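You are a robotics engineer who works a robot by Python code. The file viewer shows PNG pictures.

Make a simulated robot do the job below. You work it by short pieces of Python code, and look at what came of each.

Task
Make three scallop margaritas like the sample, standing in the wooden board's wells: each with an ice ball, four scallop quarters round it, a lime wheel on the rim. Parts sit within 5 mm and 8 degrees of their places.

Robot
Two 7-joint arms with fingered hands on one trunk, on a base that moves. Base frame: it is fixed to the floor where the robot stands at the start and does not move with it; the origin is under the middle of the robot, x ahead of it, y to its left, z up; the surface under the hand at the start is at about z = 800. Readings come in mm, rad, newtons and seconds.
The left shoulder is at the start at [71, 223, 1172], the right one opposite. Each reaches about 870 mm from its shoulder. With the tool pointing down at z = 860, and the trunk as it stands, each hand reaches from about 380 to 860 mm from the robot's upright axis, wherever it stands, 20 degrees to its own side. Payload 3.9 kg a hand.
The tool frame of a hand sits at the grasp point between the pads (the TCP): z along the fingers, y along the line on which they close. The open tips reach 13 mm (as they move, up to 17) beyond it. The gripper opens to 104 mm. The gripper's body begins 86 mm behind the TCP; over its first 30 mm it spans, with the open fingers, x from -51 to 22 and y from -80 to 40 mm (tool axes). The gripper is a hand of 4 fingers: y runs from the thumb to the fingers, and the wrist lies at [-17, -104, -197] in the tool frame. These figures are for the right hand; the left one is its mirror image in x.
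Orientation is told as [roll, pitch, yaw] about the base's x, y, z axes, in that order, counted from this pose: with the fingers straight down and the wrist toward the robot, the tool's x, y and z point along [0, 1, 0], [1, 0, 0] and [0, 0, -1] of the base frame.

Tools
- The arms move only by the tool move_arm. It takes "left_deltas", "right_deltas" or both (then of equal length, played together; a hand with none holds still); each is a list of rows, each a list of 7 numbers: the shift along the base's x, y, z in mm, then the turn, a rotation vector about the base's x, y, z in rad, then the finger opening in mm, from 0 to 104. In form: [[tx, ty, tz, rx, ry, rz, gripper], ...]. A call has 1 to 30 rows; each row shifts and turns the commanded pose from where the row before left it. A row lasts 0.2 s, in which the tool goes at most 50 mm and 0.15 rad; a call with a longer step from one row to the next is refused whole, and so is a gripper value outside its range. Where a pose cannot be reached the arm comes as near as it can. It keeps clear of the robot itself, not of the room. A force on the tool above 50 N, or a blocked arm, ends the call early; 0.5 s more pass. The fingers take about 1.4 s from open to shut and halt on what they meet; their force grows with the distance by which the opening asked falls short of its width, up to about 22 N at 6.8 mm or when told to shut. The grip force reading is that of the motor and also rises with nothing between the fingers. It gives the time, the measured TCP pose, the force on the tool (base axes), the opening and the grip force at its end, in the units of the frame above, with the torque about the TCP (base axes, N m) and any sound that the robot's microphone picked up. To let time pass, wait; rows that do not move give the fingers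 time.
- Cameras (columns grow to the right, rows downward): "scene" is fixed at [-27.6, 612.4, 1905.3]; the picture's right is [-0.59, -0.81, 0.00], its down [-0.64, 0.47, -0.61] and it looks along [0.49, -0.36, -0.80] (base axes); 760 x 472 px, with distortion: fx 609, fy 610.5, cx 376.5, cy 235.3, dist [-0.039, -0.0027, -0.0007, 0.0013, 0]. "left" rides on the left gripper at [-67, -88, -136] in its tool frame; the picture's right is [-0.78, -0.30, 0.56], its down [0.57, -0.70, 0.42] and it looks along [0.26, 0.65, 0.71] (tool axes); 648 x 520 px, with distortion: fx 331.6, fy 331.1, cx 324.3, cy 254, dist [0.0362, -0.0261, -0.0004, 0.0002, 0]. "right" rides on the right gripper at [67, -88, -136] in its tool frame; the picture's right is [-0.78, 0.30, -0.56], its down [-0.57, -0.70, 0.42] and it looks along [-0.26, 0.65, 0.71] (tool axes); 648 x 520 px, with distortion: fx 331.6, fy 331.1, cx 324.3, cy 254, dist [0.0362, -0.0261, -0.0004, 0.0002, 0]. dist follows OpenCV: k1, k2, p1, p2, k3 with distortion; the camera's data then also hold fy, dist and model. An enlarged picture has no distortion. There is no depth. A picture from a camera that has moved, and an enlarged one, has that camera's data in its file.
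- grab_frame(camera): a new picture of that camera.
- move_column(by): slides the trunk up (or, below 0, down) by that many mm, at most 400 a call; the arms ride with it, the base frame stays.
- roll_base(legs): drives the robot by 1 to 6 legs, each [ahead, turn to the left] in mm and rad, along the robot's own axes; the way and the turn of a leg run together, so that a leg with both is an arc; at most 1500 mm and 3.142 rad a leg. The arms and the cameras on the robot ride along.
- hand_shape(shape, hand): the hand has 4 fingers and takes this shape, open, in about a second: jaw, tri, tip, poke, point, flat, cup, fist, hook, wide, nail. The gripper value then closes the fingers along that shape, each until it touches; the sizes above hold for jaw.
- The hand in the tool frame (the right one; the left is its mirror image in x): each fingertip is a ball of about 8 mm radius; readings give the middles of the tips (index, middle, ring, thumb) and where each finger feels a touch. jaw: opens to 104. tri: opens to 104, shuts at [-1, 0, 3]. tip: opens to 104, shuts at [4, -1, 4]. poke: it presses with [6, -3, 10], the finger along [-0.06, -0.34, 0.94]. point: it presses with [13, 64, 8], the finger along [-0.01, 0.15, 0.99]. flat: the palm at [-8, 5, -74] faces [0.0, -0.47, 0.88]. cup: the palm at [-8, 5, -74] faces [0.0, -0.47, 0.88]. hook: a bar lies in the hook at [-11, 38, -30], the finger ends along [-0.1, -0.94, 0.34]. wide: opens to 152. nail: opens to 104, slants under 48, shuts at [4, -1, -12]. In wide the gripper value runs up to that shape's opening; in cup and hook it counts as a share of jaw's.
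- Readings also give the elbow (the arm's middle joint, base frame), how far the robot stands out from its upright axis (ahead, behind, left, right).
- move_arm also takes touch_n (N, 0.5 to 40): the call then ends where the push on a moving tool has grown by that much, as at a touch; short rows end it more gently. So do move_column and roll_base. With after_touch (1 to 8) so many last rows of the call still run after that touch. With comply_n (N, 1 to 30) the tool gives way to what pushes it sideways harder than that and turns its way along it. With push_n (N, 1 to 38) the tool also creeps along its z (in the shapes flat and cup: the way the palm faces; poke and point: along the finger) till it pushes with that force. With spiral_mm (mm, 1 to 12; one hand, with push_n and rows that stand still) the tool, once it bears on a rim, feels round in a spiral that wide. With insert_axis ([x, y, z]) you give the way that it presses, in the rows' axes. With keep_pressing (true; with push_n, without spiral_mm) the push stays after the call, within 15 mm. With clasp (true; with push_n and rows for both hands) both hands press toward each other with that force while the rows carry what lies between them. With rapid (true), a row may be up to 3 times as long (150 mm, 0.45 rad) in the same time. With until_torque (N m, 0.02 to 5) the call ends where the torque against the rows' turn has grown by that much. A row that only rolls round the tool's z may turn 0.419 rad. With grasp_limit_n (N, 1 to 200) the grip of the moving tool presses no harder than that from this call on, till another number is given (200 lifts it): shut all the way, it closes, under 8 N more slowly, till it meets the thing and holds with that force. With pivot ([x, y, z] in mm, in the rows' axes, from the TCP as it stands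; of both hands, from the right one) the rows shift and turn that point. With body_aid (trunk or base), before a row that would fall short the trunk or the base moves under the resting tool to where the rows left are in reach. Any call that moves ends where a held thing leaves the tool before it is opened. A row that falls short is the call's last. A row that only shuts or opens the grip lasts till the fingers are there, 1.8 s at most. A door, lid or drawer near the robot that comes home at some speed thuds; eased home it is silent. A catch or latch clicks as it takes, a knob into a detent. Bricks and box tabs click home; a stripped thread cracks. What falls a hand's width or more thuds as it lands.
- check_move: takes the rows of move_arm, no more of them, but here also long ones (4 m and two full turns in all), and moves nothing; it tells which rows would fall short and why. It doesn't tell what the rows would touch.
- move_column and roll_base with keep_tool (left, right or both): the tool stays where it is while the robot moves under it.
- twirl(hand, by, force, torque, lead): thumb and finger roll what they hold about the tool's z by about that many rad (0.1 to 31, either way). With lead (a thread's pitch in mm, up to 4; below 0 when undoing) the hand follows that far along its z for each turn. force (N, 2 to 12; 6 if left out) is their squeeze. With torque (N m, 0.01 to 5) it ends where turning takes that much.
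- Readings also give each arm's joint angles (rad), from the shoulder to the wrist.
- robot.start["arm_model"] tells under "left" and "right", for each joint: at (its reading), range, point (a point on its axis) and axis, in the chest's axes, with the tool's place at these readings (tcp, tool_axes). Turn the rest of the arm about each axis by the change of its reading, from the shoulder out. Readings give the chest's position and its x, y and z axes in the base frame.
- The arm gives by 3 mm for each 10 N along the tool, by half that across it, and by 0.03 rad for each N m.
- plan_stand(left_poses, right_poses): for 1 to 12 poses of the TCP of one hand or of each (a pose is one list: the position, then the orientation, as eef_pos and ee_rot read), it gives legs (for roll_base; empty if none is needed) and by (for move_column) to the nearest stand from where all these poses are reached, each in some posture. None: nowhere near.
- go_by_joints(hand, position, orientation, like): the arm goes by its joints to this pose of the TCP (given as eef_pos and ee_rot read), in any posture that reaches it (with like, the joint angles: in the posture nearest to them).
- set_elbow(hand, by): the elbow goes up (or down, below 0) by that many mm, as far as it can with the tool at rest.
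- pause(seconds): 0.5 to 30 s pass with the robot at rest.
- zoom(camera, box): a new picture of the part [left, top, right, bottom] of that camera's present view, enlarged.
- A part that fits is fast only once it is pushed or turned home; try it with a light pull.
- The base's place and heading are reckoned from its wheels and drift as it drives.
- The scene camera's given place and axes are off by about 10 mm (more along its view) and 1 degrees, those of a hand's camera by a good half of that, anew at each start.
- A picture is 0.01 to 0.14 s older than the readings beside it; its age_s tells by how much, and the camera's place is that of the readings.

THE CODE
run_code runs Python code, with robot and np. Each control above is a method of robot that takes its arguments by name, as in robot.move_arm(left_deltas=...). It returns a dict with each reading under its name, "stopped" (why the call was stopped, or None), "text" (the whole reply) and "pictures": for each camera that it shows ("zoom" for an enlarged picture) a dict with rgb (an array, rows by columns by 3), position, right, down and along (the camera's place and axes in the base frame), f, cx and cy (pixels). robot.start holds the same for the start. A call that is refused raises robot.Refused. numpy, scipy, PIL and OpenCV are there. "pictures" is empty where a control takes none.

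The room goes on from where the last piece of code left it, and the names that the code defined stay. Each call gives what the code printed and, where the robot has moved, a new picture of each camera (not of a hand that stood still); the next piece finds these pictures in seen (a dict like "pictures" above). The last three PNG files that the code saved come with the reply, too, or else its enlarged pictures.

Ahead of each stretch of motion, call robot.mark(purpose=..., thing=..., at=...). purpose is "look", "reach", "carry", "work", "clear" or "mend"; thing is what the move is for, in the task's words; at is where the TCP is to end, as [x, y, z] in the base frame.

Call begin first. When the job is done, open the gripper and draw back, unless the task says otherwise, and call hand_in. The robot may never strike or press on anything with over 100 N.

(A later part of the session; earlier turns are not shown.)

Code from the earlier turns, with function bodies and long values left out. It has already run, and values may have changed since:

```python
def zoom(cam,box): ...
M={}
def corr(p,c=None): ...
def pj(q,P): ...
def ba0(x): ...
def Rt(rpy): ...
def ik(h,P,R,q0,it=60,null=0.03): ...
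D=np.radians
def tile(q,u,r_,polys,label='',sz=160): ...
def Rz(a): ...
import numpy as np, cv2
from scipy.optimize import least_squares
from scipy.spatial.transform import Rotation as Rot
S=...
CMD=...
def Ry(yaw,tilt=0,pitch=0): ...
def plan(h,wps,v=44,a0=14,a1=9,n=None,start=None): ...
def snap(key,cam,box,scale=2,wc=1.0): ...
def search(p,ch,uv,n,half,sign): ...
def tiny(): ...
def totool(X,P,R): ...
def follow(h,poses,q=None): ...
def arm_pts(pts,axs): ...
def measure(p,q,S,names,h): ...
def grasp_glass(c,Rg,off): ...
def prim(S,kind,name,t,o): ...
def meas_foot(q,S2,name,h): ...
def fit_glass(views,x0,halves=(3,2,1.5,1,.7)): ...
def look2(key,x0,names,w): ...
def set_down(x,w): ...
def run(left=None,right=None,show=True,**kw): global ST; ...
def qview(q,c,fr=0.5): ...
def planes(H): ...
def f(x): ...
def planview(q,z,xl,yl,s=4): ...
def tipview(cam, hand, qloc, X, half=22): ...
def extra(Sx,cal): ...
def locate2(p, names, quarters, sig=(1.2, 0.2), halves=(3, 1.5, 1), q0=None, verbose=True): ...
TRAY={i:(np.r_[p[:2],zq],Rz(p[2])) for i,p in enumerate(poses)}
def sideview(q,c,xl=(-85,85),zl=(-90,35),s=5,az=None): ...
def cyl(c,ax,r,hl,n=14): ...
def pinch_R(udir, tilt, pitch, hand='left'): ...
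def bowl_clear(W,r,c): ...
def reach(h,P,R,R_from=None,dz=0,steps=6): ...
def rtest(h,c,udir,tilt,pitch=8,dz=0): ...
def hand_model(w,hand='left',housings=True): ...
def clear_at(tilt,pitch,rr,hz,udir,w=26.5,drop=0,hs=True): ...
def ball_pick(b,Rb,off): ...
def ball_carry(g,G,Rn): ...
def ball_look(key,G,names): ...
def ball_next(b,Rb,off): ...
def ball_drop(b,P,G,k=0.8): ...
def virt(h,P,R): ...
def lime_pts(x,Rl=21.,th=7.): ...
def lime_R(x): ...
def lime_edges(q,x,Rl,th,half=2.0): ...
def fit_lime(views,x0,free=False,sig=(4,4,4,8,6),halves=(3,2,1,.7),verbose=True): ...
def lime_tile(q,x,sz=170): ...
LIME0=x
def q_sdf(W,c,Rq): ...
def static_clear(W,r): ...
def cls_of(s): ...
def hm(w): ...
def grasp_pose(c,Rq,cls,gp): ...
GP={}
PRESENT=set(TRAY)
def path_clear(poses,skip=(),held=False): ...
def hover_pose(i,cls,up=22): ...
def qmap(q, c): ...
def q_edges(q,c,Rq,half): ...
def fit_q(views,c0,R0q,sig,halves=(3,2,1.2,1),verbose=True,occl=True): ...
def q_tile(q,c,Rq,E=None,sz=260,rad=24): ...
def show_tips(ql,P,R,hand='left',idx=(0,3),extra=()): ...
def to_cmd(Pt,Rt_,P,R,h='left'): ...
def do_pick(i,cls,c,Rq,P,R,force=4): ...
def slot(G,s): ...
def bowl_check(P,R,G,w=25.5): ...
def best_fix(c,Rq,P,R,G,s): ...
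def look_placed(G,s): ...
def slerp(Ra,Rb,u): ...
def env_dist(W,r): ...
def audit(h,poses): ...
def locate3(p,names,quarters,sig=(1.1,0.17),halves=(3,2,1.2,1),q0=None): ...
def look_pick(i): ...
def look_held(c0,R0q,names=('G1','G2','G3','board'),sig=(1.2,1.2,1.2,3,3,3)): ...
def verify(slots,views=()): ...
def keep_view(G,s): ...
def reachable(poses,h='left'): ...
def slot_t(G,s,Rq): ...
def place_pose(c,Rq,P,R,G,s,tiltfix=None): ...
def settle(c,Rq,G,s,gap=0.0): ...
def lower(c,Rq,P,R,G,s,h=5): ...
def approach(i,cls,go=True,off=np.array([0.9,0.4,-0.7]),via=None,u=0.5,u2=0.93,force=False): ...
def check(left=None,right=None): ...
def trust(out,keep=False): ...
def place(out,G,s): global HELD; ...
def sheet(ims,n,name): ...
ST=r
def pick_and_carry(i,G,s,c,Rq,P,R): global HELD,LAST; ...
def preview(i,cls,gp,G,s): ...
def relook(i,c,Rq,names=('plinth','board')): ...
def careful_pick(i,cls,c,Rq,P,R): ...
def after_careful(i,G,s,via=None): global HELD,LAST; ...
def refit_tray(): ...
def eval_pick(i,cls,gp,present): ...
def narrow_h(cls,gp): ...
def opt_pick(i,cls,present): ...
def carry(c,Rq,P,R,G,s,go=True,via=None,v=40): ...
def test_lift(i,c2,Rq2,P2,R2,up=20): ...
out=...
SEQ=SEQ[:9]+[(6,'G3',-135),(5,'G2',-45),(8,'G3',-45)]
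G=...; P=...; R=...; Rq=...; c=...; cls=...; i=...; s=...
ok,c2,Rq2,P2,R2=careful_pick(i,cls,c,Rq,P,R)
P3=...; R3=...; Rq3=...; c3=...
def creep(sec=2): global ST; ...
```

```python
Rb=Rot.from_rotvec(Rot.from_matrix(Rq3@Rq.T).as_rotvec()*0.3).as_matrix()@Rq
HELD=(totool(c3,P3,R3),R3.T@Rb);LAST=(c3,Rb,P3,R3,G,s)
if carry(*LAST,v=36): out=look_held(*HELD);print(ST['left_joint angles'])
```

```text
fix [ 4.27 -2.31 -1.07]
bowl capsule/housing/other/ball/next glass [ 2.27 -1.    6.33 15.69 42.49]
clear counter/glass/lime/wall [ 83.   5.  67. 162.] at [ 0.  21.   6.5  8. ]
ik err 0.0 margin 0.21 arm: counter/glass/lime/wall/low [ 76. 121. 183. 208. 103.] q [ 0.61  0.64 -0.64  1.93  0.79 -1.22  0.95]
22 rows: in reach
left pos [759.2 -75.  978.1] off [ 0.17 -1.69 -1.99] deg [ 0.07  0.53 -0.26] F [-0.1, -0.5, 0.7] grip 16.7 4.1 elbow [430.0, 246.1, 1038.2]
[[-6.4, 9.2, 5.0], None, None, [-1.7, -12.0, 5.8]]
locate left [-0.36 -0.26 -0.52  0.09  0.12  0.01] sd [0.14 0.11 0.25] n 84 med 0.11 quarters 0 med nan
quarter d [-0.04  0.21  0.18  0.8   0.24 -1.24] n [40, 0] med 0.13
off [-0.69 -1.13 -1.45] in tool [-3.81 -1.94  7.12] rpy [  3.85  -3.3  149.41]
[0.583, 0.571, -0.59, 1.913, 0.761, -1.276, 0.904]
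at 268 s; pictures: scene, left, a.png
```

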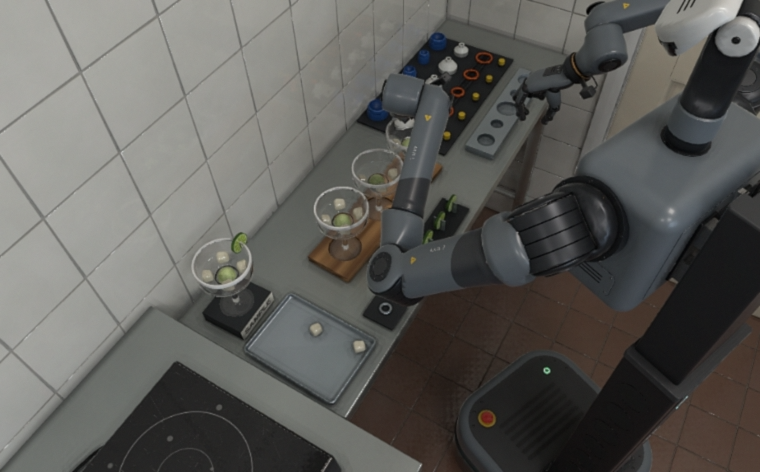

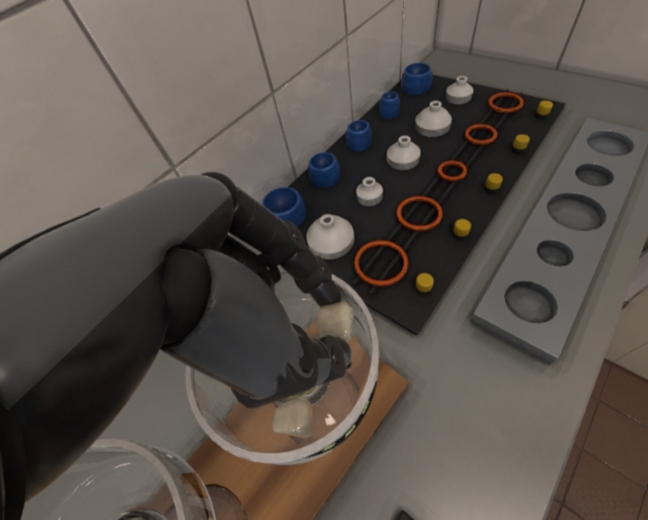

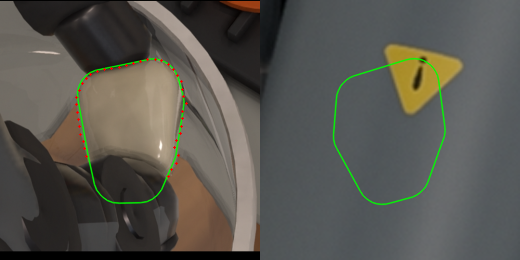

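```python
refit_tray()
if place(out,G,s):
    i,G,s=SEQ[10];cls=cls_of(s);print(GP[i])
    if approach(i,cls,off=np.array([0.8,0.8,-0.7])): c,Rq,P,R,ql=look_pick(i);print(ST['left_joint angles'])
```

```text
5 quarter d [-0.06  0.05  0.   -0.    0.01 -0.29] n [56] med 0.12
8 quarter d [-0.05  0.01  0.    0.    0.    0.02] n [56] med 0.09
fix [ 4.43 -2.48 -1.09]
bowl [ 2.25 -1.    6.11 15.51 42.47]
left pos [760.  -73.8 935.7] off [-0.04 -1.77 -1.27] deg [ 0.01  0.49 -0.62] F [-0.2, 0.4, 0.0] grip 16.7 4.2 elbow [414.4, 245.3, 1025.6]
locate left [-0.26 -0.37 -0.36  0.07  0.04 -0.03] sd [0.17 0.14 0.31] n 71 med 0.08 quarters 0 med nan
quarter d [-0.12  0.1   0.17 -0.66 -0.08 -1.35] n [39, 0] med 0.19
off [-0.36 -1.52 -0.84] in tool [-3.76 -2.02  7.06] rpy [  5.    -1.95 149.2 ]
to go [-0.3   0.36 -5.32]
left pos [758.1 -73.1 932.1] off [-1.73 -1.32  0.45] deg [-0.02  0.38 -0.62] F [-0.2, 0.1, 1.8] grip 16.7 4.5 elbow [414.8, 244.1, 1022.5]
locate left [ 0.29 -0.1  -0.09  0.08  0.07 -0.05] sd [0.12 0.11 0.21] n 95 med 0.10 quarters 0 med nan
G3 -135 quarter d [ 1.47 -0.    0.02 -0.02 -0.04 -0.88] n [0, 36] med 0.13
[27.   2.   3.5 11.8 29.   0.   0. ]
clear counter/glass/lime/wall [ 28.  28. 103. 176.] at [18.  8. 11.  0.]
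ik err 0.0 margin 0.22 arm: counter/glass/lime/wall/low [ 35. 121. 191. 214.  68.] q [-0.5   0.72  0.43  1.87  1.61 -1.23 -1.83]
22 rows: in reach
left pos [550.7 368.1 841.1] off [-0.48 -0.34 -1.6 ] deg [0.93 0.15 0.51] F [0.0, -0.5, -0.4] grip 29.3 0.0 elbow [129.3, 316.4, 1040.2]
locate left [ 0.93  0.22 -0.73  0.25  0.09  0.1 ] sd [0.32 0.25 0.33] n 45 med 0.07 quarters 2 med 0.18
quarter d [-0.42  0.32  0.02  0.02  0.04 -0.19] n [56, 0] med 0.22
off [ 0.42  0.05 -1.49] fused [-0.45 -0.14 -0.95]
[-0.513, 0.721, 0.473, 1.943, 1.59, -1.253, -1.761]
at 278 s; pictures: scene, left, b.png, a.png
```

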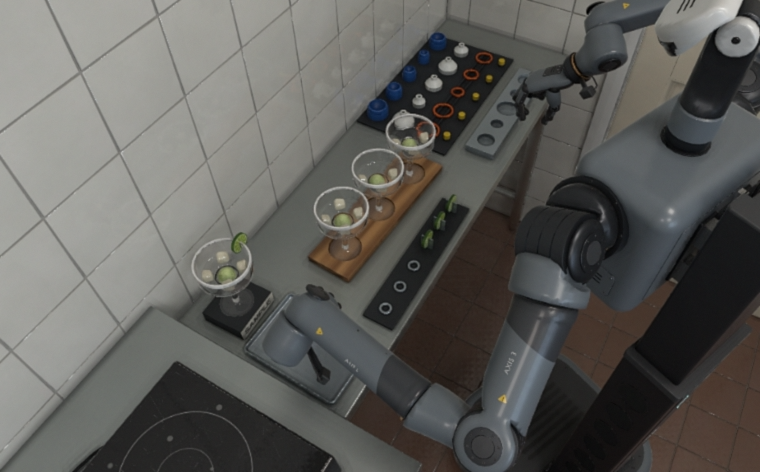

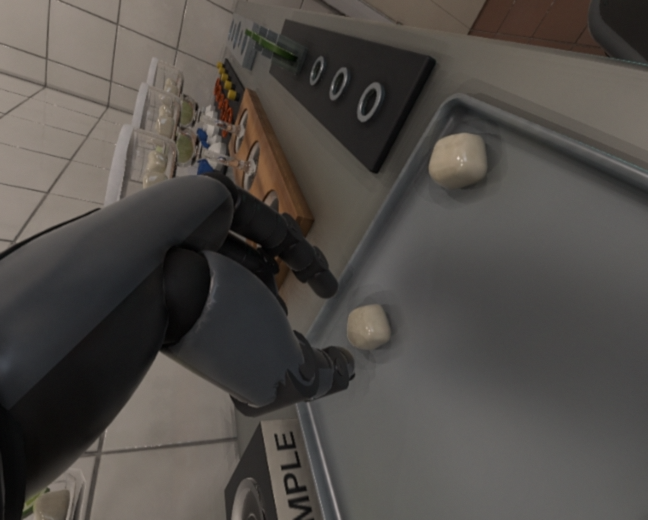

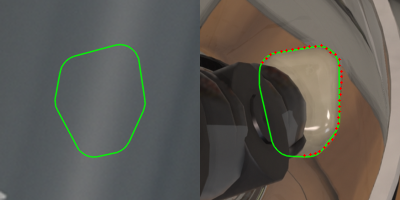

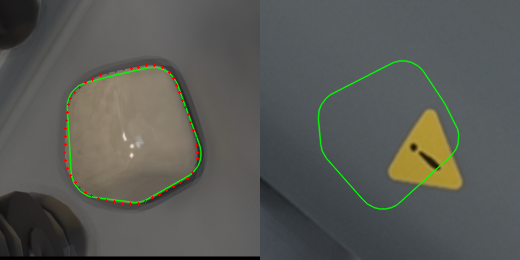

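```python
ok,c2,Rq2,P2,R2=careful_pick(i,cls,c,Rq,P,R);print('in tool',totool(c2,P2,R2))
if ok and np.degrees(np.linalg.norm(Rot.from_matrix(Rq2@Rq.T).as_rotvec()))<8: out=after_careful(i,G,s);print(ST['left_joint angles'])
```

```text
locate left [ 0.52  0.58 -0.95  0.38  0.09  0.16] sd [0.38 0.35 0.34] n 38 med 0.07 quarters 2 med 0.20
to go [ 0.03  0.44 -8.33]
left pos [550.3 368.7 819.9] off [-0.87 -1.24 -1.28] deg [0.82 0.31 0.25] F [-0.6, 0.3, -0.2] grip 29.3 0.1 elbow [135.4, 315.6, 1035.6]
left pos [550.3 368.5 820.1] off [-0.87 -1.44 -1.08] deg [0.78 0.47 0.29] F [0.7, -0.2, 0.4] grip 21.0 3.9 elbow [135.4, 315.6, 1035.6]
[[-7.4, 9.8, 5.6], None, None, [-2.1, -10.6, 4.2]]
locate left [ 0.29 -0.04 -0.93  0.25  0.15  0.05] sd [0.43 0.58 0.39] n 35 med 0.06 quarters 2 med 0.30
quarter d [-0.14  0.17  0.14 -0.73  2.6  -0.77] n [45, 0] med 0.29
hand from plan [-0.71 -0.57 -0.23]
in tool [-5.4  -1.37  5.36]
fix [0.65 0.16 0.08]
bowl capsule/housing/other/ball/next glass [ 1.91  0.18  4.56 17.48 22.7 ]
clear counter/glass/lime/wall [ 13.   3.  91. 150.] at [ 0.  17.   6.5 17. ]
ik err 0.0 margin 0.47 arm: counter/glass/lime/wall/low [ 38. 119. 157. 130.  74.] q [ 0.48  0.88 -0.32  1.87  1.58 -1.25 -1.34]
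18 rows: in reach
left pos [756.8  61.5 981.5] off [ 0.59 -1.33 -0.87] deg [0.78 0.02 0.21] F [0.9, 0.1, -0.2] grip 20.9 4.0 elbow [392.3, 314.3, 1063.3]
[[-5.4, 10.1, 6.0], None, None, [-0.6, -10.7, 4.2]]
locate left [ 0.75  0.52 -0.74  0.25 -0.    0.02] sd [0.08 0.1  0.1 ] n 212 med 0.06 quarters 0 med nan
quarter d [ 0.08  0.44  0.92  1.97 -0.23 -1.5 ] n [41, 0] med 0.25
off [ 0.93 -0.22 -1.13] in tool [-4.99 -1.75  4.51] rpy [  -0.45    2.67 -119.31]
[0.466, 0.81, -0.279, 1.876, 1.511, -1.306, -1.328]
at 286 s; pictures: scene, left, a.png
```

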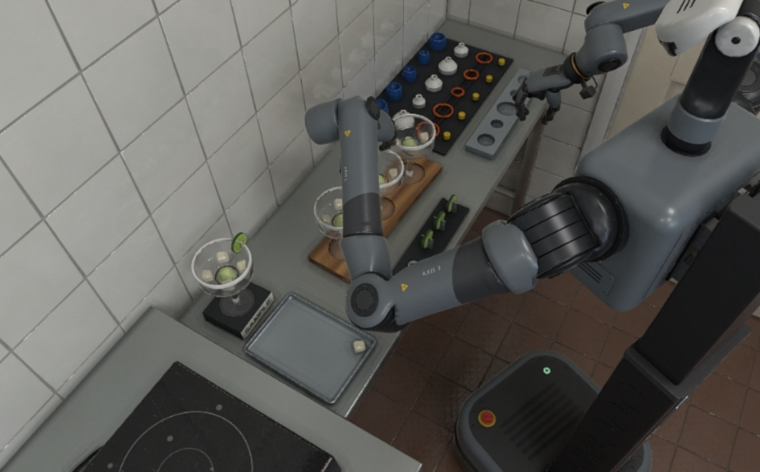

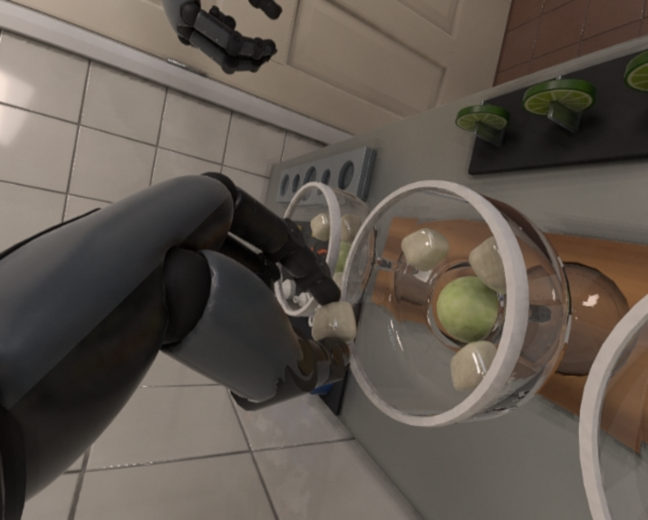

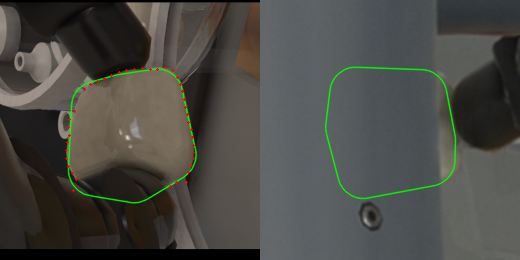

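```python
if place(out,G,s):
    i,G,s=SEQ[11];cls=cls_of(s)
    for gp in([21.3,1.5,8.85,13,26.1,-.2,1.25],[21.5,2,7,12.9,26.5,-1.0,1.0],[21.5,2,7,12.9,27,-1.6,0.8],[19,2,8,12.8,27,-1.5,0.6]):
        print(gp,np.array(eval_pick(i,cls,np.array(gp),PRESENT)),narrow_h(cls,gp))
    GP[i]=np.array([21.5,2,7.5,12.9,27,-1.4,0.8])
    if approach(i,cls,off=np.array([0.8,0.8,-0.7])): c,Rq,P,R,ql=look_pick(i);print(ST['left_joint angles'])
```

```text
fix [ 0.46 -0.55  0.1 ]
bowl [ 1.63  0.25  3.49 16.73 23.11]
left pos [756.6  63.3 937.7] off [ 1.22 -0.13 -0.65] deg [ 1.14 -0.03 -0.04] F [-0.3, 0.1, -0.7] grip 20.9 4.4 elbow [381.7, 307.2, 1051.8]
locate left [ 0.9   0.39 -0.79  0.21  0.08  0.03] sd [0.1  0.27 0.14] n 138 med 0.09 quarters 0 med nan
quarter d [ 0.02 -0.03  0.16  1.47  1.95 -2.96] n [41, 0] med 0.20
off [ 1.35  0.55 -1.07] in tool [-4.71 -1.46  4.79] rpy [  -2.12   -0.09 -120.98]
to go [-0.37 -0.84 -4.85]
left pos [755.8  61.9 932.7] off [ 0.68 -0.94 -0.8 ] deg [ 1.14 -0.03  0.08] F [0.0, -0.6, 0.7] grip 20.9 4.2 elbow [383.3, 307.0, 1048.3]
STOPPED stopped in row 3 (left hand): the force on the tool changed by as much as was asked; the commanded pose now lies on the row's line, as far along as the tool got
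locate left [-0.01  0.78 -0.82  0.34 -0.02  0.03] sd [0.09 0.1  0.11] n 196 med 0.06 quarters 0 med nan
G2 -45 quarter d [ 1.23 -0.69  0.02  0.1   0.04 -5.14] n [0, 56] med 0.17
[21.3, 1.5, 8.85, 13, 26.1, -0.2, 1.25] [-0.09 11.41  4.54 20.    1.61] 12.50263798215041
[21.5, 2, 7, 12.9, 26.5, -1.0, 1.0] [-0.4  10.16  4.27 20.    1.09] 12.236909562652482
[21.5, 2, 7, 12.9, 27, -1.6, 0.8] [-0.27  9.71  4.28 20.    0.75] 12.236909562652482
[19, 2, 8, 12.8, 27, -1.5, 0.6] [-0.21 15.69  4.16 20.    0.77] 12.136909562652482
clear counter/glass/lime/wall [ 26.  29. 141. 157.] at [14.   0.   6.5  0. ]
ik err 0.0 margin 0.41 arm: counter/glass/lime/wall/low [ 49. 141. 165. 132.  76.] q [-0.64  0.81  0.41  1.99  1.72 -1.46 -2.04]
18 rows: in reach
left pos [468.2 319.  843.7] off [-0.2  -1.56  0.19] deg [ 0.9  -0.1   0.07] F [0.4, -0.6, -0.4] grip 28.1 0.0 elbow [101.9, 316.6, 1060.2]
locate left [ 0.96  0.62 -0.08  0.08  0.03 -0.05] sd [0.54 0.57 0.6 ] n 21 med 0.11 quarters 1 med 0.19
quarter d [-0.35  0.56  0.09 -0.03  0.05 -0.98] n [56, 0] med 0.15
off [ 0.75 -0.19  0.41] fused [-0.25 -0.77  0.44]
[-0.628, 0.738, 0.49, 2.065, 1.681, -1.552, -1.974]
at 294 s; pictures: scene, left, b.png, a.png
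```

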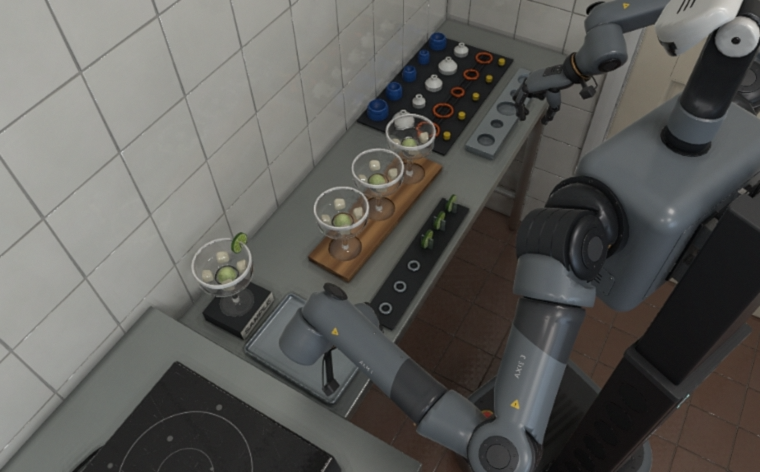

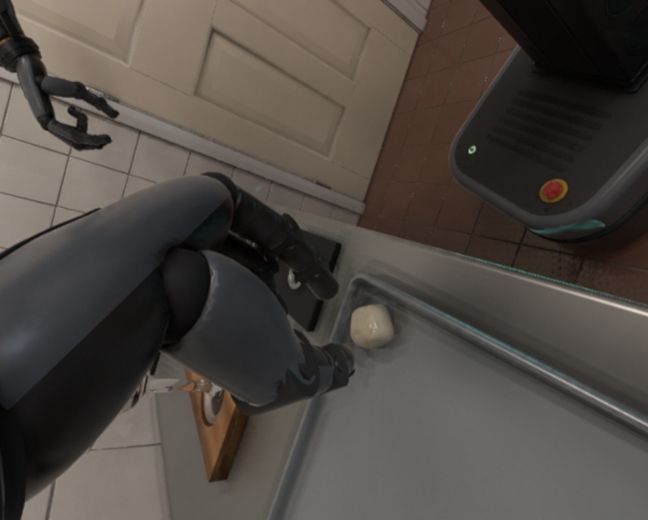

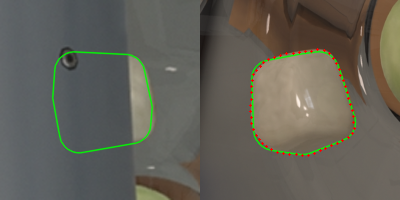

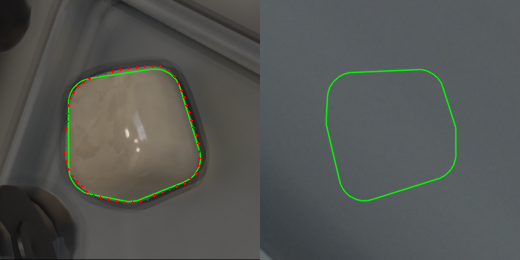

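```python
verify([('G2',-45),('G2',-135),('G3',-135),('G1',-45)],[])
print('sample by the same method')
for az in(-20.2,-110.2,69.8):
    c0=S['g0']+[33.7*np.cos(D(az)),33.7*np.sin(D(az)),-31];fit_q([tipview('scene','left',corr(M['s']),c0)],c0,Rz(D(az-94)),[3,3,.4,1,1,8])
```

```text
G2 -45 quarter d [ 0.55 -1.5   0.09 -0.62  0.58  4.79] n [56] med 0.22
G2 -135 quarter d [-0.15 -0.8   0.01  0.61 -0.32  1.44] n [51] med 0.23
G3 -135 quarter d [ 1.21  0.01  0.06  0.68 -0.83 -1.1 ] n [55] med 0.22
G1 -45 quarter d [ 0.49 -1.65  0.1  -0.03  0.17 -3.7 ] n [56] med 0.35
sample by the same method
quarter d [ 0.11 -0.16  0.05 -0.13  0.19 -0.09] n [56] med 0.14
quarter d [-0.11  0.29  0.04  0.45 -0.03  0.35] n [47] med 0.18
quarter d [-0.66  0.04  0.06 -1.21  0.11  1.72] n [56] med 0.15
at 294 s; pictures: b.png
```

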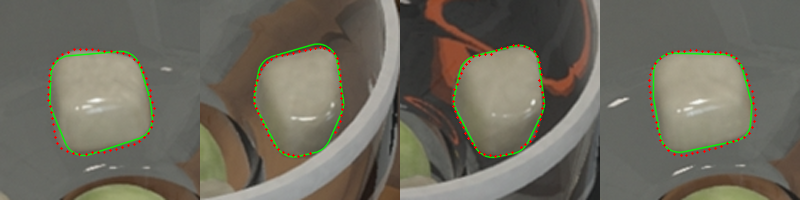

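```python
ok,c2,Rq2,P2,R2=careful_pick(i,cls,c,Rq,P,R);print('in tool',totool(c2,P2,R2))
if ok: c3,Rq3,P3,R3=test_lift(i,c2,Rq,P2,R2)
```

```text
locate left [ 0.61  1.17 -0.37  0.07 -0.01 -0.03] sd [0.54 0.59 0.56] n 24 med 0.06 quarters 1 med 0.08
to go [ 0.37 -0.73 -7.65]
left pos [468.6 319.  821. ] off [ 0.13 -2.29  0.15] deg [ 0.98 -0.01  0.38] F [0.2, 0.0, -0.4] grip 28.1 0.1 elbow [104.7, 317.2, 1055.4]
left pos [468.8 319.2 821.1] off [ 0.33 -2.09  0.25] deg [ 0.98 -0.01  0.38] F [-0.1, -0.1, -0.2] grip 21.0 3.4 elbow [108.1, 315.6, 1055.0]
[[-6.9, 9.8, 3.0], None, None, [-2.4, -11.1, 2.9]]
locate left [-0.12  0.31  0.1   0.22 -0.   -0.07] sd [0.76 0.67 0.58] n 28 med 0.08 quarters 1 med 0.28
quarter d [-0.33  0.61  0.26 -1.26  0.82 -3.  ] n [46, 0] med 0.24
hand from plan [-0.58 -1.22  0.27]
in tool [-7.59 -1.54  6.08]
left pos [468.4 321.1 841.7] off [-0.07 -0.19  0.85] deg [1.   0.11 0.43] F [0.3, 0.2, -0.6] grip 21.0 4.8 elbow [103.4, 320.6, 1062.3]
[[-6.5, 10.0, 4.2], None, None, [-2.5, -10.9, 3.0]]
locate left [ 0.09  0.03  0.21  0.18  0.04 -0.08] sd [1.04 1.09 0.72] n 24 med 0.11 quarters 0 med nan
quarter d [-0.62  0.49  0.79  1.51  0.07 -3.82] n [43, 0] med 0.19
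moved in the pinch [-0.36 -0.33 -1.  ]
at 299 s; pictures: scene, left, a.png
```

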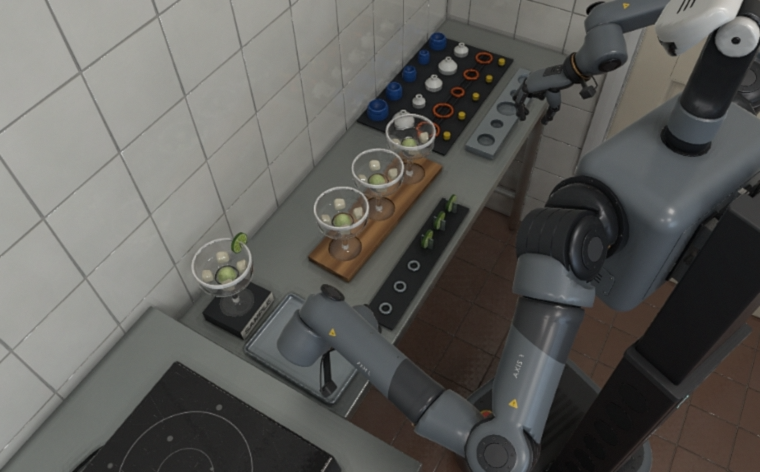

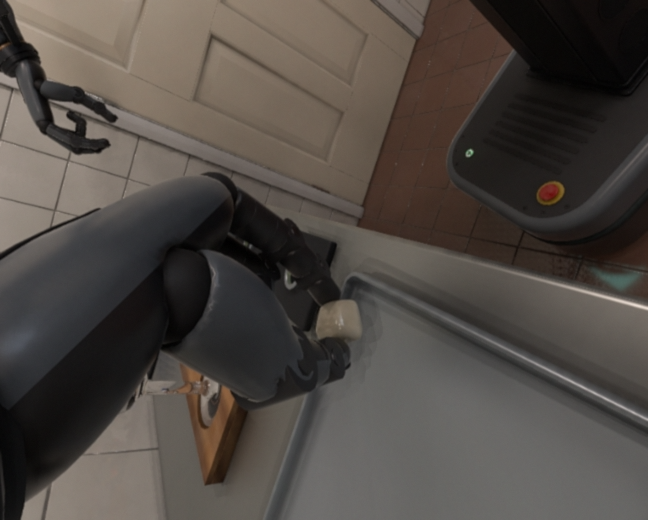

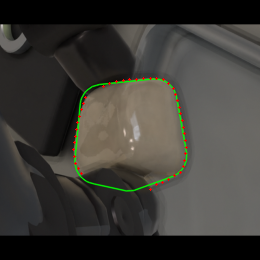

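```python
Rb=Rot.from_rotvec(Rot.from_matrix(Rq3@Rq.T).as_rotvec()*0.3).as_matrix()@Rq
HELD=(totool(c3,P3,R3),R3.T@Rb);LAST=(c3,Rb,P3,R3,G,s)
if carry(*LAST,v=38):
    out=look_held(*HELD);ok=place(out,G,s)
```

```text
fix [ 4.88 -2.07 -1.22]
bowl capsule/housing/other/ball/next glass [ 2.12 -1.    4.12 18.3  38.64]
clear counter/glass/lime/wall [ 27.   5. 147. 157.] at [ 0.  21.   6.5 21. ]
ik err 0.0 margin 0.35 arm: counter/glass/lime/wall/low [ 71. 125. 181. 139. 103.] q [ 0.78  0.68 -0.62  1.69  1.43 -1.09 -1.09]
22 rows: in reach
left pos [805.9 -66.4 983.5] off [ 2.67 -2.25 -0.01] deg [0.91 0.11 0.01] F [-0.1, 0.1, -0.2] grip 17.4 4.0 elbow [464.6, 247.4, 1077.3]
[[-8.2, 9.8, 3.5], None, None, [-1.6, -11.0, 3.5]]
locate left [ 0.55 -0.03 -0.7   0.17  0.03 -0.01] sd [0.19 0.11 0.15] n 88 med 0.05 quarters 0 med nan
quarter d [-0.54  0.92 -0.55  0.85 -0.   -1.97] n [44, 0] med 0.21
off [ 2.07 -1.   -0.67] in tool [-8.77 -2.74  5.21] rpy [   4.03   -0.6  -121.3 ]
fix [ 6.1  -2.54 -1.44]
bowl [ 1.96 -1.    4.18 18.65 35.84]
left pos [802.4 -64.8 940.1] off [ 0.89 -1.65 -0.59] deg [ 0.97 -0.04  0.48] F [1.0, -0.6, 0.5] grip 17.5 4.7 elbow [447.1, 245.6, 1057.0]
locate left [ 0.5  -0.33 -0.02  0.12 -0.07 -0.01] sd [0.2  0.18 0.16] n 74 med 0.07 quarters 0 med nan
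quarter d [ 0.02  0.38  0.7   0.52  0.21 -1.85] n [41, 0] med 0.22
off [ 0.4  -1.04 -0.47] in tool [-8.34 -2.81  4.85] rpy [   5.82   -2.09 -121.13]
to go [ 1.54  0.03 -5.08]
left pos [802.9 -64.9 935.2] off [ 0.31 -1.77 -0.41] deg [ 0.97 -0.04  0.48] F [0.5, 0.5, 1.0] grip 17.5 4.0 elbow [450.2, 247.2, 1053.4]
locate left [-0.04  0.57 -1.29  0.19  0.02 -0.  ] sd [0.19 0.12 0.15] n 92 med 0.05 quarters 0 med nan
G3 -45 quarter d [ 0.29 -0.41  0.17  0.06 -0.1  -0.35] n [0, 56] med 0.20
at 309 s; pictures: scene, left, a.png, b.png
```

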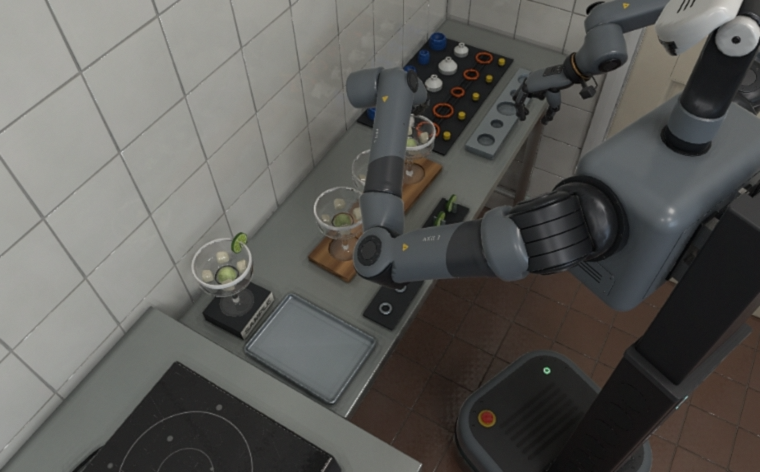

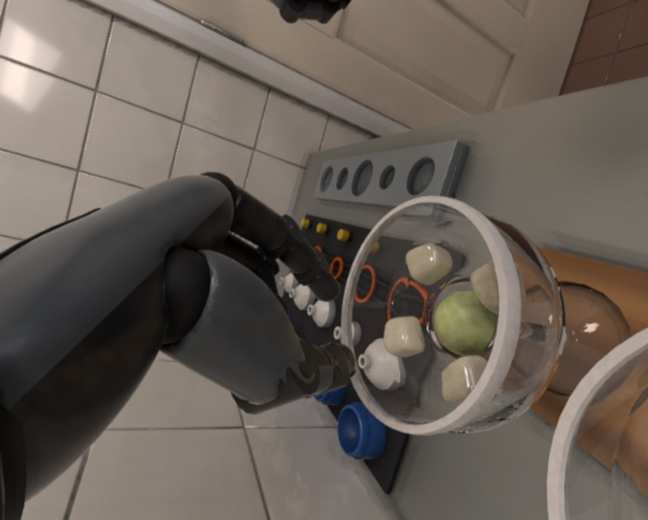

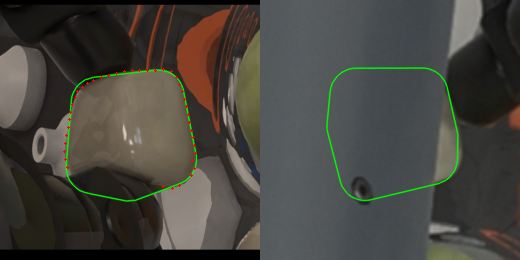

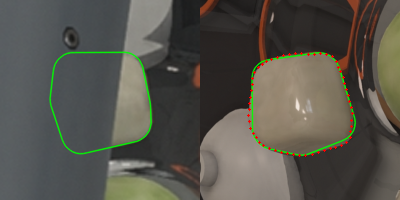

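```python
import inspect
from PIL import Image
for c in ['scene','left','right']:
    r=robot.grab_frame(camera=c);im=Image.fromarray(r['pictures'][c]['rgb']);im.resize((im.width*3//2,im.height*3//2),Image.LANCZOS).save(c+'.png')
```

```text
at 309 s; pictures: scene.png, left.png, right.png
```

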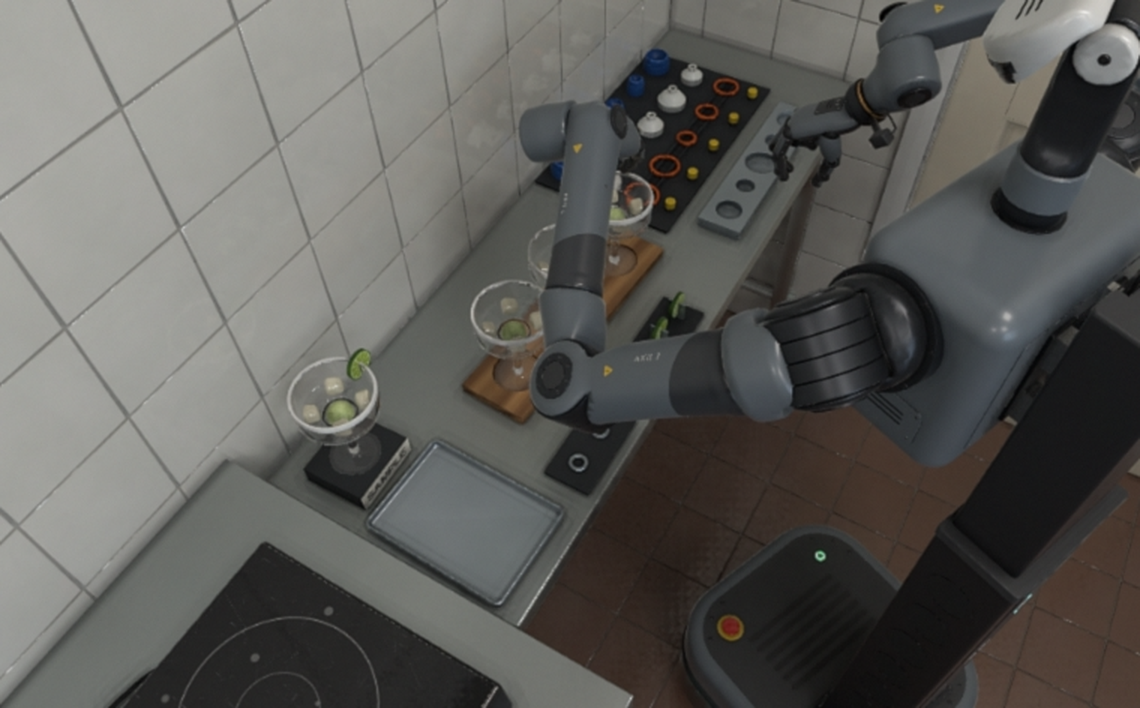

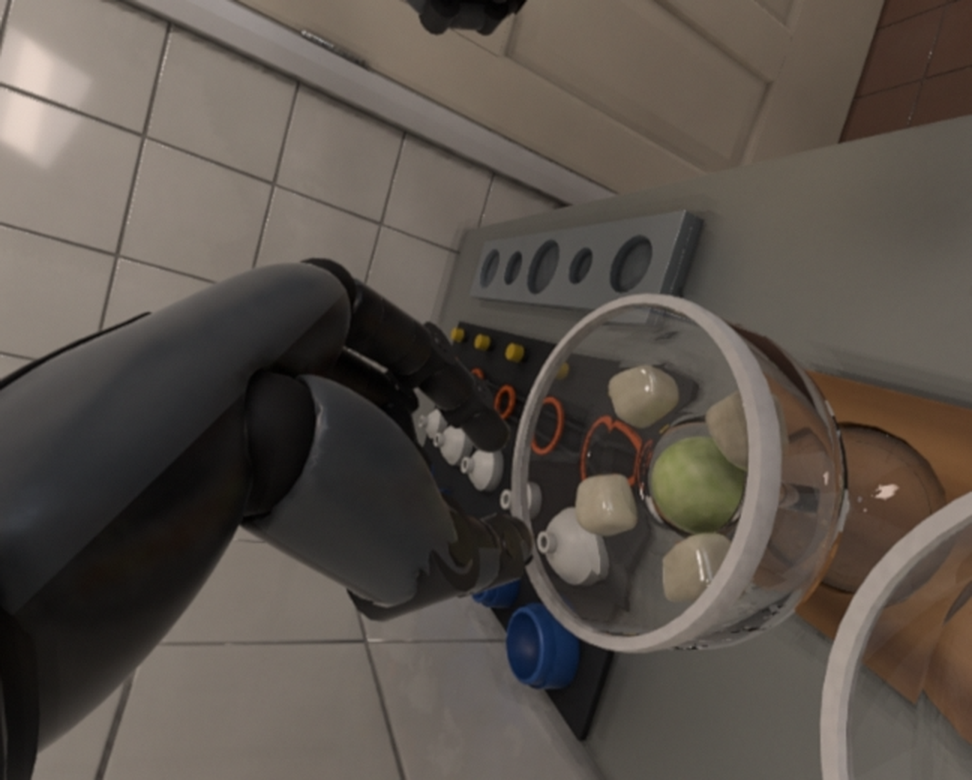

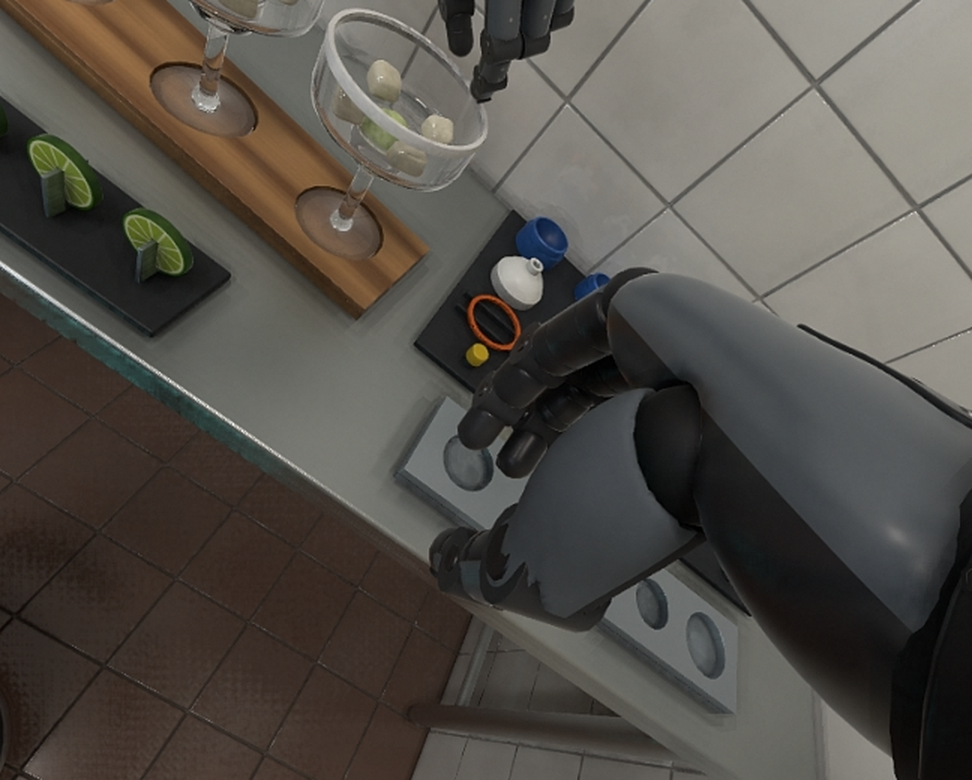

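```python
z=zoom('right',[0,70,150,190]);Image.fromarray(z['rgb']).save('a.png')
z=zoom('scene',[195,215,275,265]);Image.fromarray(z['rgb']).save('b.png')
print(LIME0,list(M.keys()))
```

```text
[712.81 418.68 971.45 -65.5    0.38  20.91  -1.1 ] ['s', 'l', 'r', 's_s', 'l_s', 'l1', 'r1', 's1', 'l2', 'r2', 'r3', 'l3', 'l4', 'r4', 's4', 'l5', 'r5', 's5', 'l6', 's6', 'l7', 'r7', 's7', 'l8', 's8', 'l9', 's9', 'l10', 'r10', 's10', 'l11', 'r11', 's11', 'l12', 'r12', 's12', 'l13', 'r13', 's13', 'l13b', 'r13b', 'r14', 's14', 'r14b', 'r16', 'r17', 's17', 'r18', 's18', 'r19', 's19', 'l21', 'l22', 'l23', 'l24', 'l25', 'l26', 'l27', 'l28', 'l29', 'l30', 'l31', 'l32', 'l33', 'l34', 'l35', 'l36', 'l37', 'l38', 'l39', 'l40', 'l41', 'l42', 'l43', 'l44', 'l45', 'l46', 'l47', 'l48', 'l49', 'l50', 'l51', 'l52', 'l53', 'l54', 'l55', 'l56', 'l57', 'l58', 'l59', 'l60', 'l61', 'l62', 'l63', 'l64', 'l65', 'l66', 'l67', 'l68', 'l69', 'l70', 'l71', 'l72', 'l73', 'l74', 'l75', 'l76', 'l77', 'l78', 'l79', 'l80', 'l81', 'l82', 'l83', 'l84', 'l85', 'l86', 'l87', 'l88', 'l89', 'l90']
at 309 s; pictures: a.png, b.png
```

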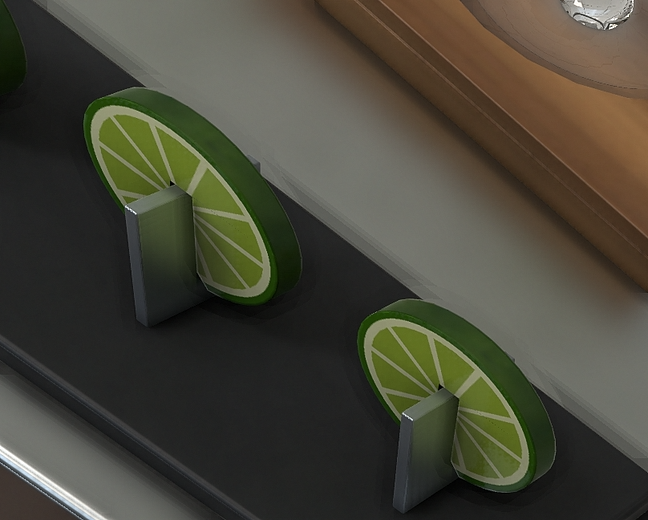

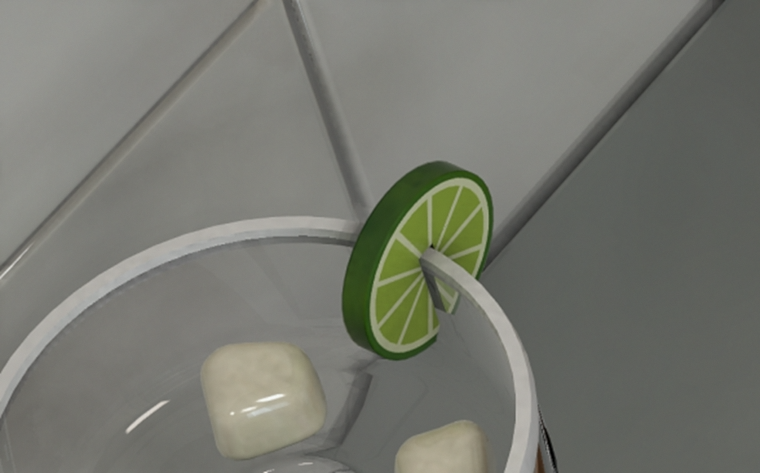

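```python
LS=np.array([20.9,6.5,18.7])  # radius, thickness, pith radius
def lchan(q):
    if '_lg' not in q:
        g=q['rgb'].astype(np.float32)
        q['_lg']=cv2.GaussianBlur(np.clip((g[...,1]-np.maximum(g[...,2],g[...,0]*0.98))/(g[...,1]+6)*100,-5,22),(0,0),0.8)
        q['_lp']=cv2.GaussianBlur(np.log(g[...,0]*.6+g[...,2]*.4+8)*30,(0,0),0.8)
def l_model(x,ls,side):
    a=np.linspace(0,2*np.pi,90,endpoint=False);Rr=lime_R(x)
    ring=lambda r,y:np.c_[r*np.cos(a),np.full(90,y),r*np.sin(a)]@Rr.T+x[:3]
    return np.r_[ring(ls[0],-ls[1]/2),ring(ls[0],ls[1]/2),ring(ls[2],side*ls[1]/2)]
def l_edges(q,x,ls,half):
    lchan(q);nrm=lime_R(x)[:,1];v=q['position']-x[:3];side=np.sign(v@nrm);cosv=abs(v@nrm)/np.linalg.norm(v)
    uv=pj(q,l_model(x,ls,side));ppm=q['f']/((x[:3]-q['position'])@q['along']);I=[];Mm=[];N=[]
    hull=cv2.convexHull(uv[:180].astype(np.float32),returnPoints=False)[:,0]
    for idx,ch,th in((hull,'lg',5),(np.arange(180,270),'lp',9)):
        if ch=='lp' and cosv<0.2: continue
        h=uv[idx];tn=np.roll(h,-1,0)-np.roll(h,1,0);n=np.c_[tn[:,1],-tn[:,0]];n/=np.linalg.norm(n,axis=1,keepdims=True);n*=np.sign(((h-h.mean(0))*n).sum(1))[:,None]
        m,st=search(q,ch,h,n,max(2,half*ppm),-1);k=st>th
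        if ch=='lg': k&=np.linalg.norm(tn,axis=1)<5*ppm
        I.append(idx[k]);Mm.append(m[k]);N.append(n[k])
    return np.concatenate(I),np.concatenate(Mm),np.concatenate(N),ppm,side
def fit_l(views,x0,free=False,sig=(4,4,4,8,6),halves=(3,2,1,.7),verbose=True):
    x=np.r_[x0[:5],LS];x00=x.copy();sg=np.r_[sig,np.array([1,1.5,1])*(1 if free else .001)]
    for h in halves:
        E=[l_edges(q,x[:5],x[5:],h) for q in views]
        fr=lambda x:[((pj(q,l_model(x[:5],x[5:],sd)[i])-m)*n).sum(1)/ppm if len(i) else np.zeros(0) for q,(i,m,n,ppm,sd) in zip(views,E)]
        r=least_squares(lambda x:np.r_[np.concatenate(fr(x))/(h/4),(x-x00)/sg],x,loss='cauchy');x=r.x
    if verbose: print('lime',x if free else x[:5],[(len(e),round(float(np.median(np.abs(e))),2) if len(e) else 0) for e in fr(x)])
    return x if free else x[:5]
def l_tile(q,x,sz=300,ls=None,r=32):
    ls=LS if ls is None else ls
    u=pj(q,x[:3])[0];ppm=q['f']/((x[:3]-q['position'])@q['along']);side=np.sign((q['position']-x[:3])@lime_R(x)[:,1]);uv=pj(q,l_model(x,ls,side))
    return tile(q,u,int(r*ppm),[(cv2.convexHull(uv[:180].astype(np.float32))[:,0],(255,0,0)),(uv[180:],(0,0,255))],'',sz)
qs=corr(M['s'])
v0=tipview('scene','left',qs,LIME0[:3])
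x0=LIME0[:5].copy();x0[:3]+=lime_R(x0)[:,1]*3
xs=fit_l([v0],x0,free=True,sig=(2,2,.5,3,1))
p=snap('r90','right',[0,0,330,230],3)
qr,_=locate3(p,['board','G2','G3'],[])
ims=[l_tile(v0,xs[:5],ls=xs[5:])];LX={}
for i,c in((1,(600,-2,838)),(2,(623,-58,838))):
    vr=tipview('right','right',qr,np.array(c,float));vs=tipview('scene','left',qs,np.array(c,float))
    x=fit_l([vr,vs],np.r_[c,-67,0],free=True,halves=(6,4,3,2,1,.7));LX[i]=x[:5];ims+=[l_tile(vr,x[:5],ls=x[5:]),l_tile(vs,x[:5],ls=x[5:])]
sheet(ims,3,'b.png')
```

```text
lime [714.91 419.6  971.44 -65.49  -0.18  20.9    5.66  19.37] [(156, 0.06)]
locate right [-0.28  0.45 -0.46 -0.04  0.05  0.06] sd [0.46 0.3  0.28] n 124 med 0.04 quarters 0 med nan
lime [599.14   0.45 835.95 -67.67  -0.39  21.12   5.99  19.49] [(154, 0.11), (110, 0.14)]
lime [622.48 -54.74 835.86 -67.25  -0.19  21.19   5.63  19.44] [(160, 0.07), (125, 0.16)]
at 309 s; pictures: b.png
```

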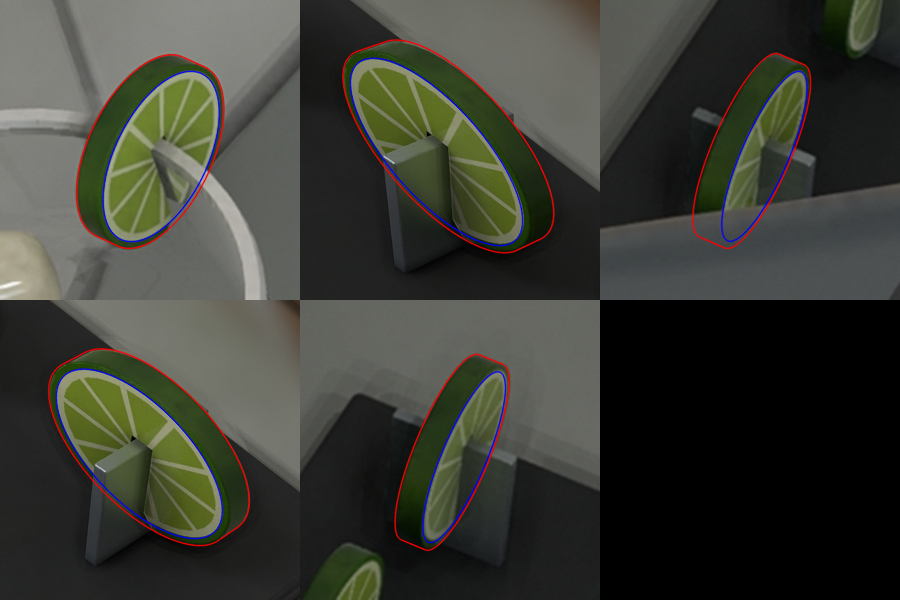

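```python
LS=np.array([21.05,5.9,19.42]);LIME0c=xs[:5].copy()
LX[0]=2*LX[1]-LX[2]
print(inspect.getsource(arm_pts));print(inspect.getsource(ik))
P1=np.array([738,0,1022.]);R1=Ry(-103,4,0)
ql=virt('left',P1,R1);print('cam',ql['position'],[pj(ql,slot('G2',s)[0])[0].round() for s in(45,135,-135,-45)])
L1=plan('left',[([792,-52,1008],Ry(-110,20,-4),30,25),(P1,R1,40)],v=34)
print(Rot.from_matrix(Rt([0,0,0]).T@CMD['left'][1]).as_euler('zyx',degrees=True), Rot.from_matrix(Ry(-114,27,0).T@CMD['left'][1]).as_rotvec(degrees=True))
check(left=L1);audit('left',L1);path_clear(L1)
cam=qs['position']
def occl(pts,X):
    d=(X-cam)/np.linalg.norm(X-cam);A=np.concatenate([np.linspace(a,b,10) for a,b in zip(pts[:-1],pts[1:])]);v=A-cam
    return np.linalg.norm(v-np.outer(v@d,d),axis=1).min().round()
for P2,y in(([500,400,1000],-10),([470,420,1000],10),([520,420,1000],0),([450,400,960],20),([420,430,1000],30),([560,400,1040],-30)):
    L2=plan('left',[([600,200,1035],Ry((y-103)/2),50,150),(P2,Ry(y),60)],start=L1[-1])
    F=follow('left',L1+L2);pts=F[-1][3];print(P2,y,'elbow',pts[3].round(),[occl(np.r_[pts,[P2]],X) for X in(S['G1']+[20,-50,0],S['G2']+[20,-50,0],S['G3']+[20,-50,0],LX[0][:3],LX[1][:3],LX[2][:3])]);audit('left',L1+L2)
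```

```text
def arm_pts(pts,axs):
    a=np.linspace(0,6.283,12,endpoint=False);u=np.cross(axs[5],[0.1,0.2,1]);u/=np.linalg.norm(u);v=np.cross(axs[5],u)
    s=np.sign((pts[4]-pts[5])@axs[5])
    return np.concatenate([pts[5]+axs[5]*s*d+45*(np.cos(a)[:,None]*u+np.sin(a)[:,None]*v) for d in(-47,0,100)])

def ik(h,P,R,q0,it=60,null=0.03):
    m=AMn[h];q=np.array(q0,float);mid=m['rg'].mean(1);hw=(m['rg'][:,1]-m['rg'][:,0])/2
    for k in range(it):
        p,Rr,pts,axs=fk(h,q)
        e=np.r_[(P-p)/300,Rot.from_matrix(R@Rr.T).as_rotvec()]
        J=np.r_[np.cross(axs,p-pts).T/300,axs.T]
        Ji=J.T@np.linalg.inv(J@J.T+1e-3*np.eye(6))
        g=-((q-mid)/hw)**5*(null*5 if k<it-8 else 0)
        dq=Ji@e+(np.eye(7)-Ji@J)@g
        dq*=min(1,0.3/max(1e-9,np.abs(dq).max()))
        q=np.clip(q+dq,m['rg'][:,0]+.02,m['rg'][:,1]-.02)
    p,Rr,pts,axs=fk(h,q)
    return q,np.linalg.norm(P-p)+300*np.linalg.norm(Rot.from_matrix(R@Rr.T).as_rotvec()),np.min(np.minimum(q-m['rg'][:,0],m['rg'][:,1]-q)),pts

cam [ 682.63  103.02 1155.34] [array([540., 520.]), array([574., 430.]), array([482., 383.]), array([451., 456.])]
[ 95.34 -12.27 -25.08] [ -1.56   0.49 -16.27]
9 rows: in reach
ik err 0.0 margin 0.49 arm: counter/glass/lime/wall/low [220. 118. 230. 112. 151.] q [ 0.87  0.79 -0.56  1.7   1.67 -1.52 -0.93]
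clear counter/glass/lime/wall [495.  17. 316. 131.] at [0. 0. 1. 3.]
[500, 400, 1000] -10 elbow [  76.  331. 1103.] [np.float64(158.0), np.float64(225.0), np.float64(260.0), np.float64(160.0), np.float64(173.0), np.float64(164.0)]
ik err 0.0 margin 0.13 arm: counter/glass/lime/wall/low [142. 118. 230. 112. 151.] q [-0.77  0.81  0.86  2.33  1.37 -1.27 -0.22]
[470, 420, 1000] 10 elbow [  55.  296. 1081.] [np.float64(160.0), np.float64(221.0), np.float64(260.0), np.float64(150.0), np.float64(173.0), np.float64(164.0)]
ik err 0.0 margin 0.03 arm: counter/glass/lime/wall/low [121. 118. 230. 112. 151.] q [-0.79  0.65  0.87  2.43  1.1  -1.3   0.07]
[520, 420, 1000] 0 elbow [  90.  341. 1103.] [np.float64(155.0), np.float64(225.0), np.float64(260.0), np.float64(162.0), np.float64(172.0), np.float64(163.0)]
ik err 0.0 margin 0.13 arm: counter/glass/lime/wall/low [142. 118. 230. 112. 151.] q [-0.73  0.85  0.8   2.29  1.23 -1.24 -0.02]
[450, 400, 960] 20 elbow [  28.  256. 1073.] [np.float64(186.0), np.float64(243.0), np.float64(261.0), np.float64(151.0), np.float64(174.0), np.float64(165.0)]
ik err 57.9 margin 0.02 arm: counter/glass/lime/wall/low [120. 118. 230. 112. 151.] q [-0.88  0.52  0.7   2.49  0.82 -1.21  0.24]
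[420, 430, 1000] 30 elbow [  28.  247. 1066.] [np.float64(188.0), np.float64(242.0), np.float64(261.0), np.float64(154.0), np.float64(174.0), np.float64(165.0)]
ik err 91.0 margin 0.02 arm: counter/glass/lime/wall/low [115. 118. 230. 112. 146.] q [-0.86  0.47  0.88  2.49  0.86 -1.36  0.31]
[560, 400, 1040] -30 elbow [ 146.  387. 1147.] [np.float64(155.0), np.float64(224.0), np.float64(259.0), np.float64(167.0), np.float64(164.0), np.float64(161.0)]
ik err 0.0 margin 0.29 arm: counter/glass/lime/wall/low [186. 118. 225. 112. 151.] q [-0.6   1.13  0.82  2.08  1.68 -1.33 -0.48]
at 309 s; pictures: scene
```

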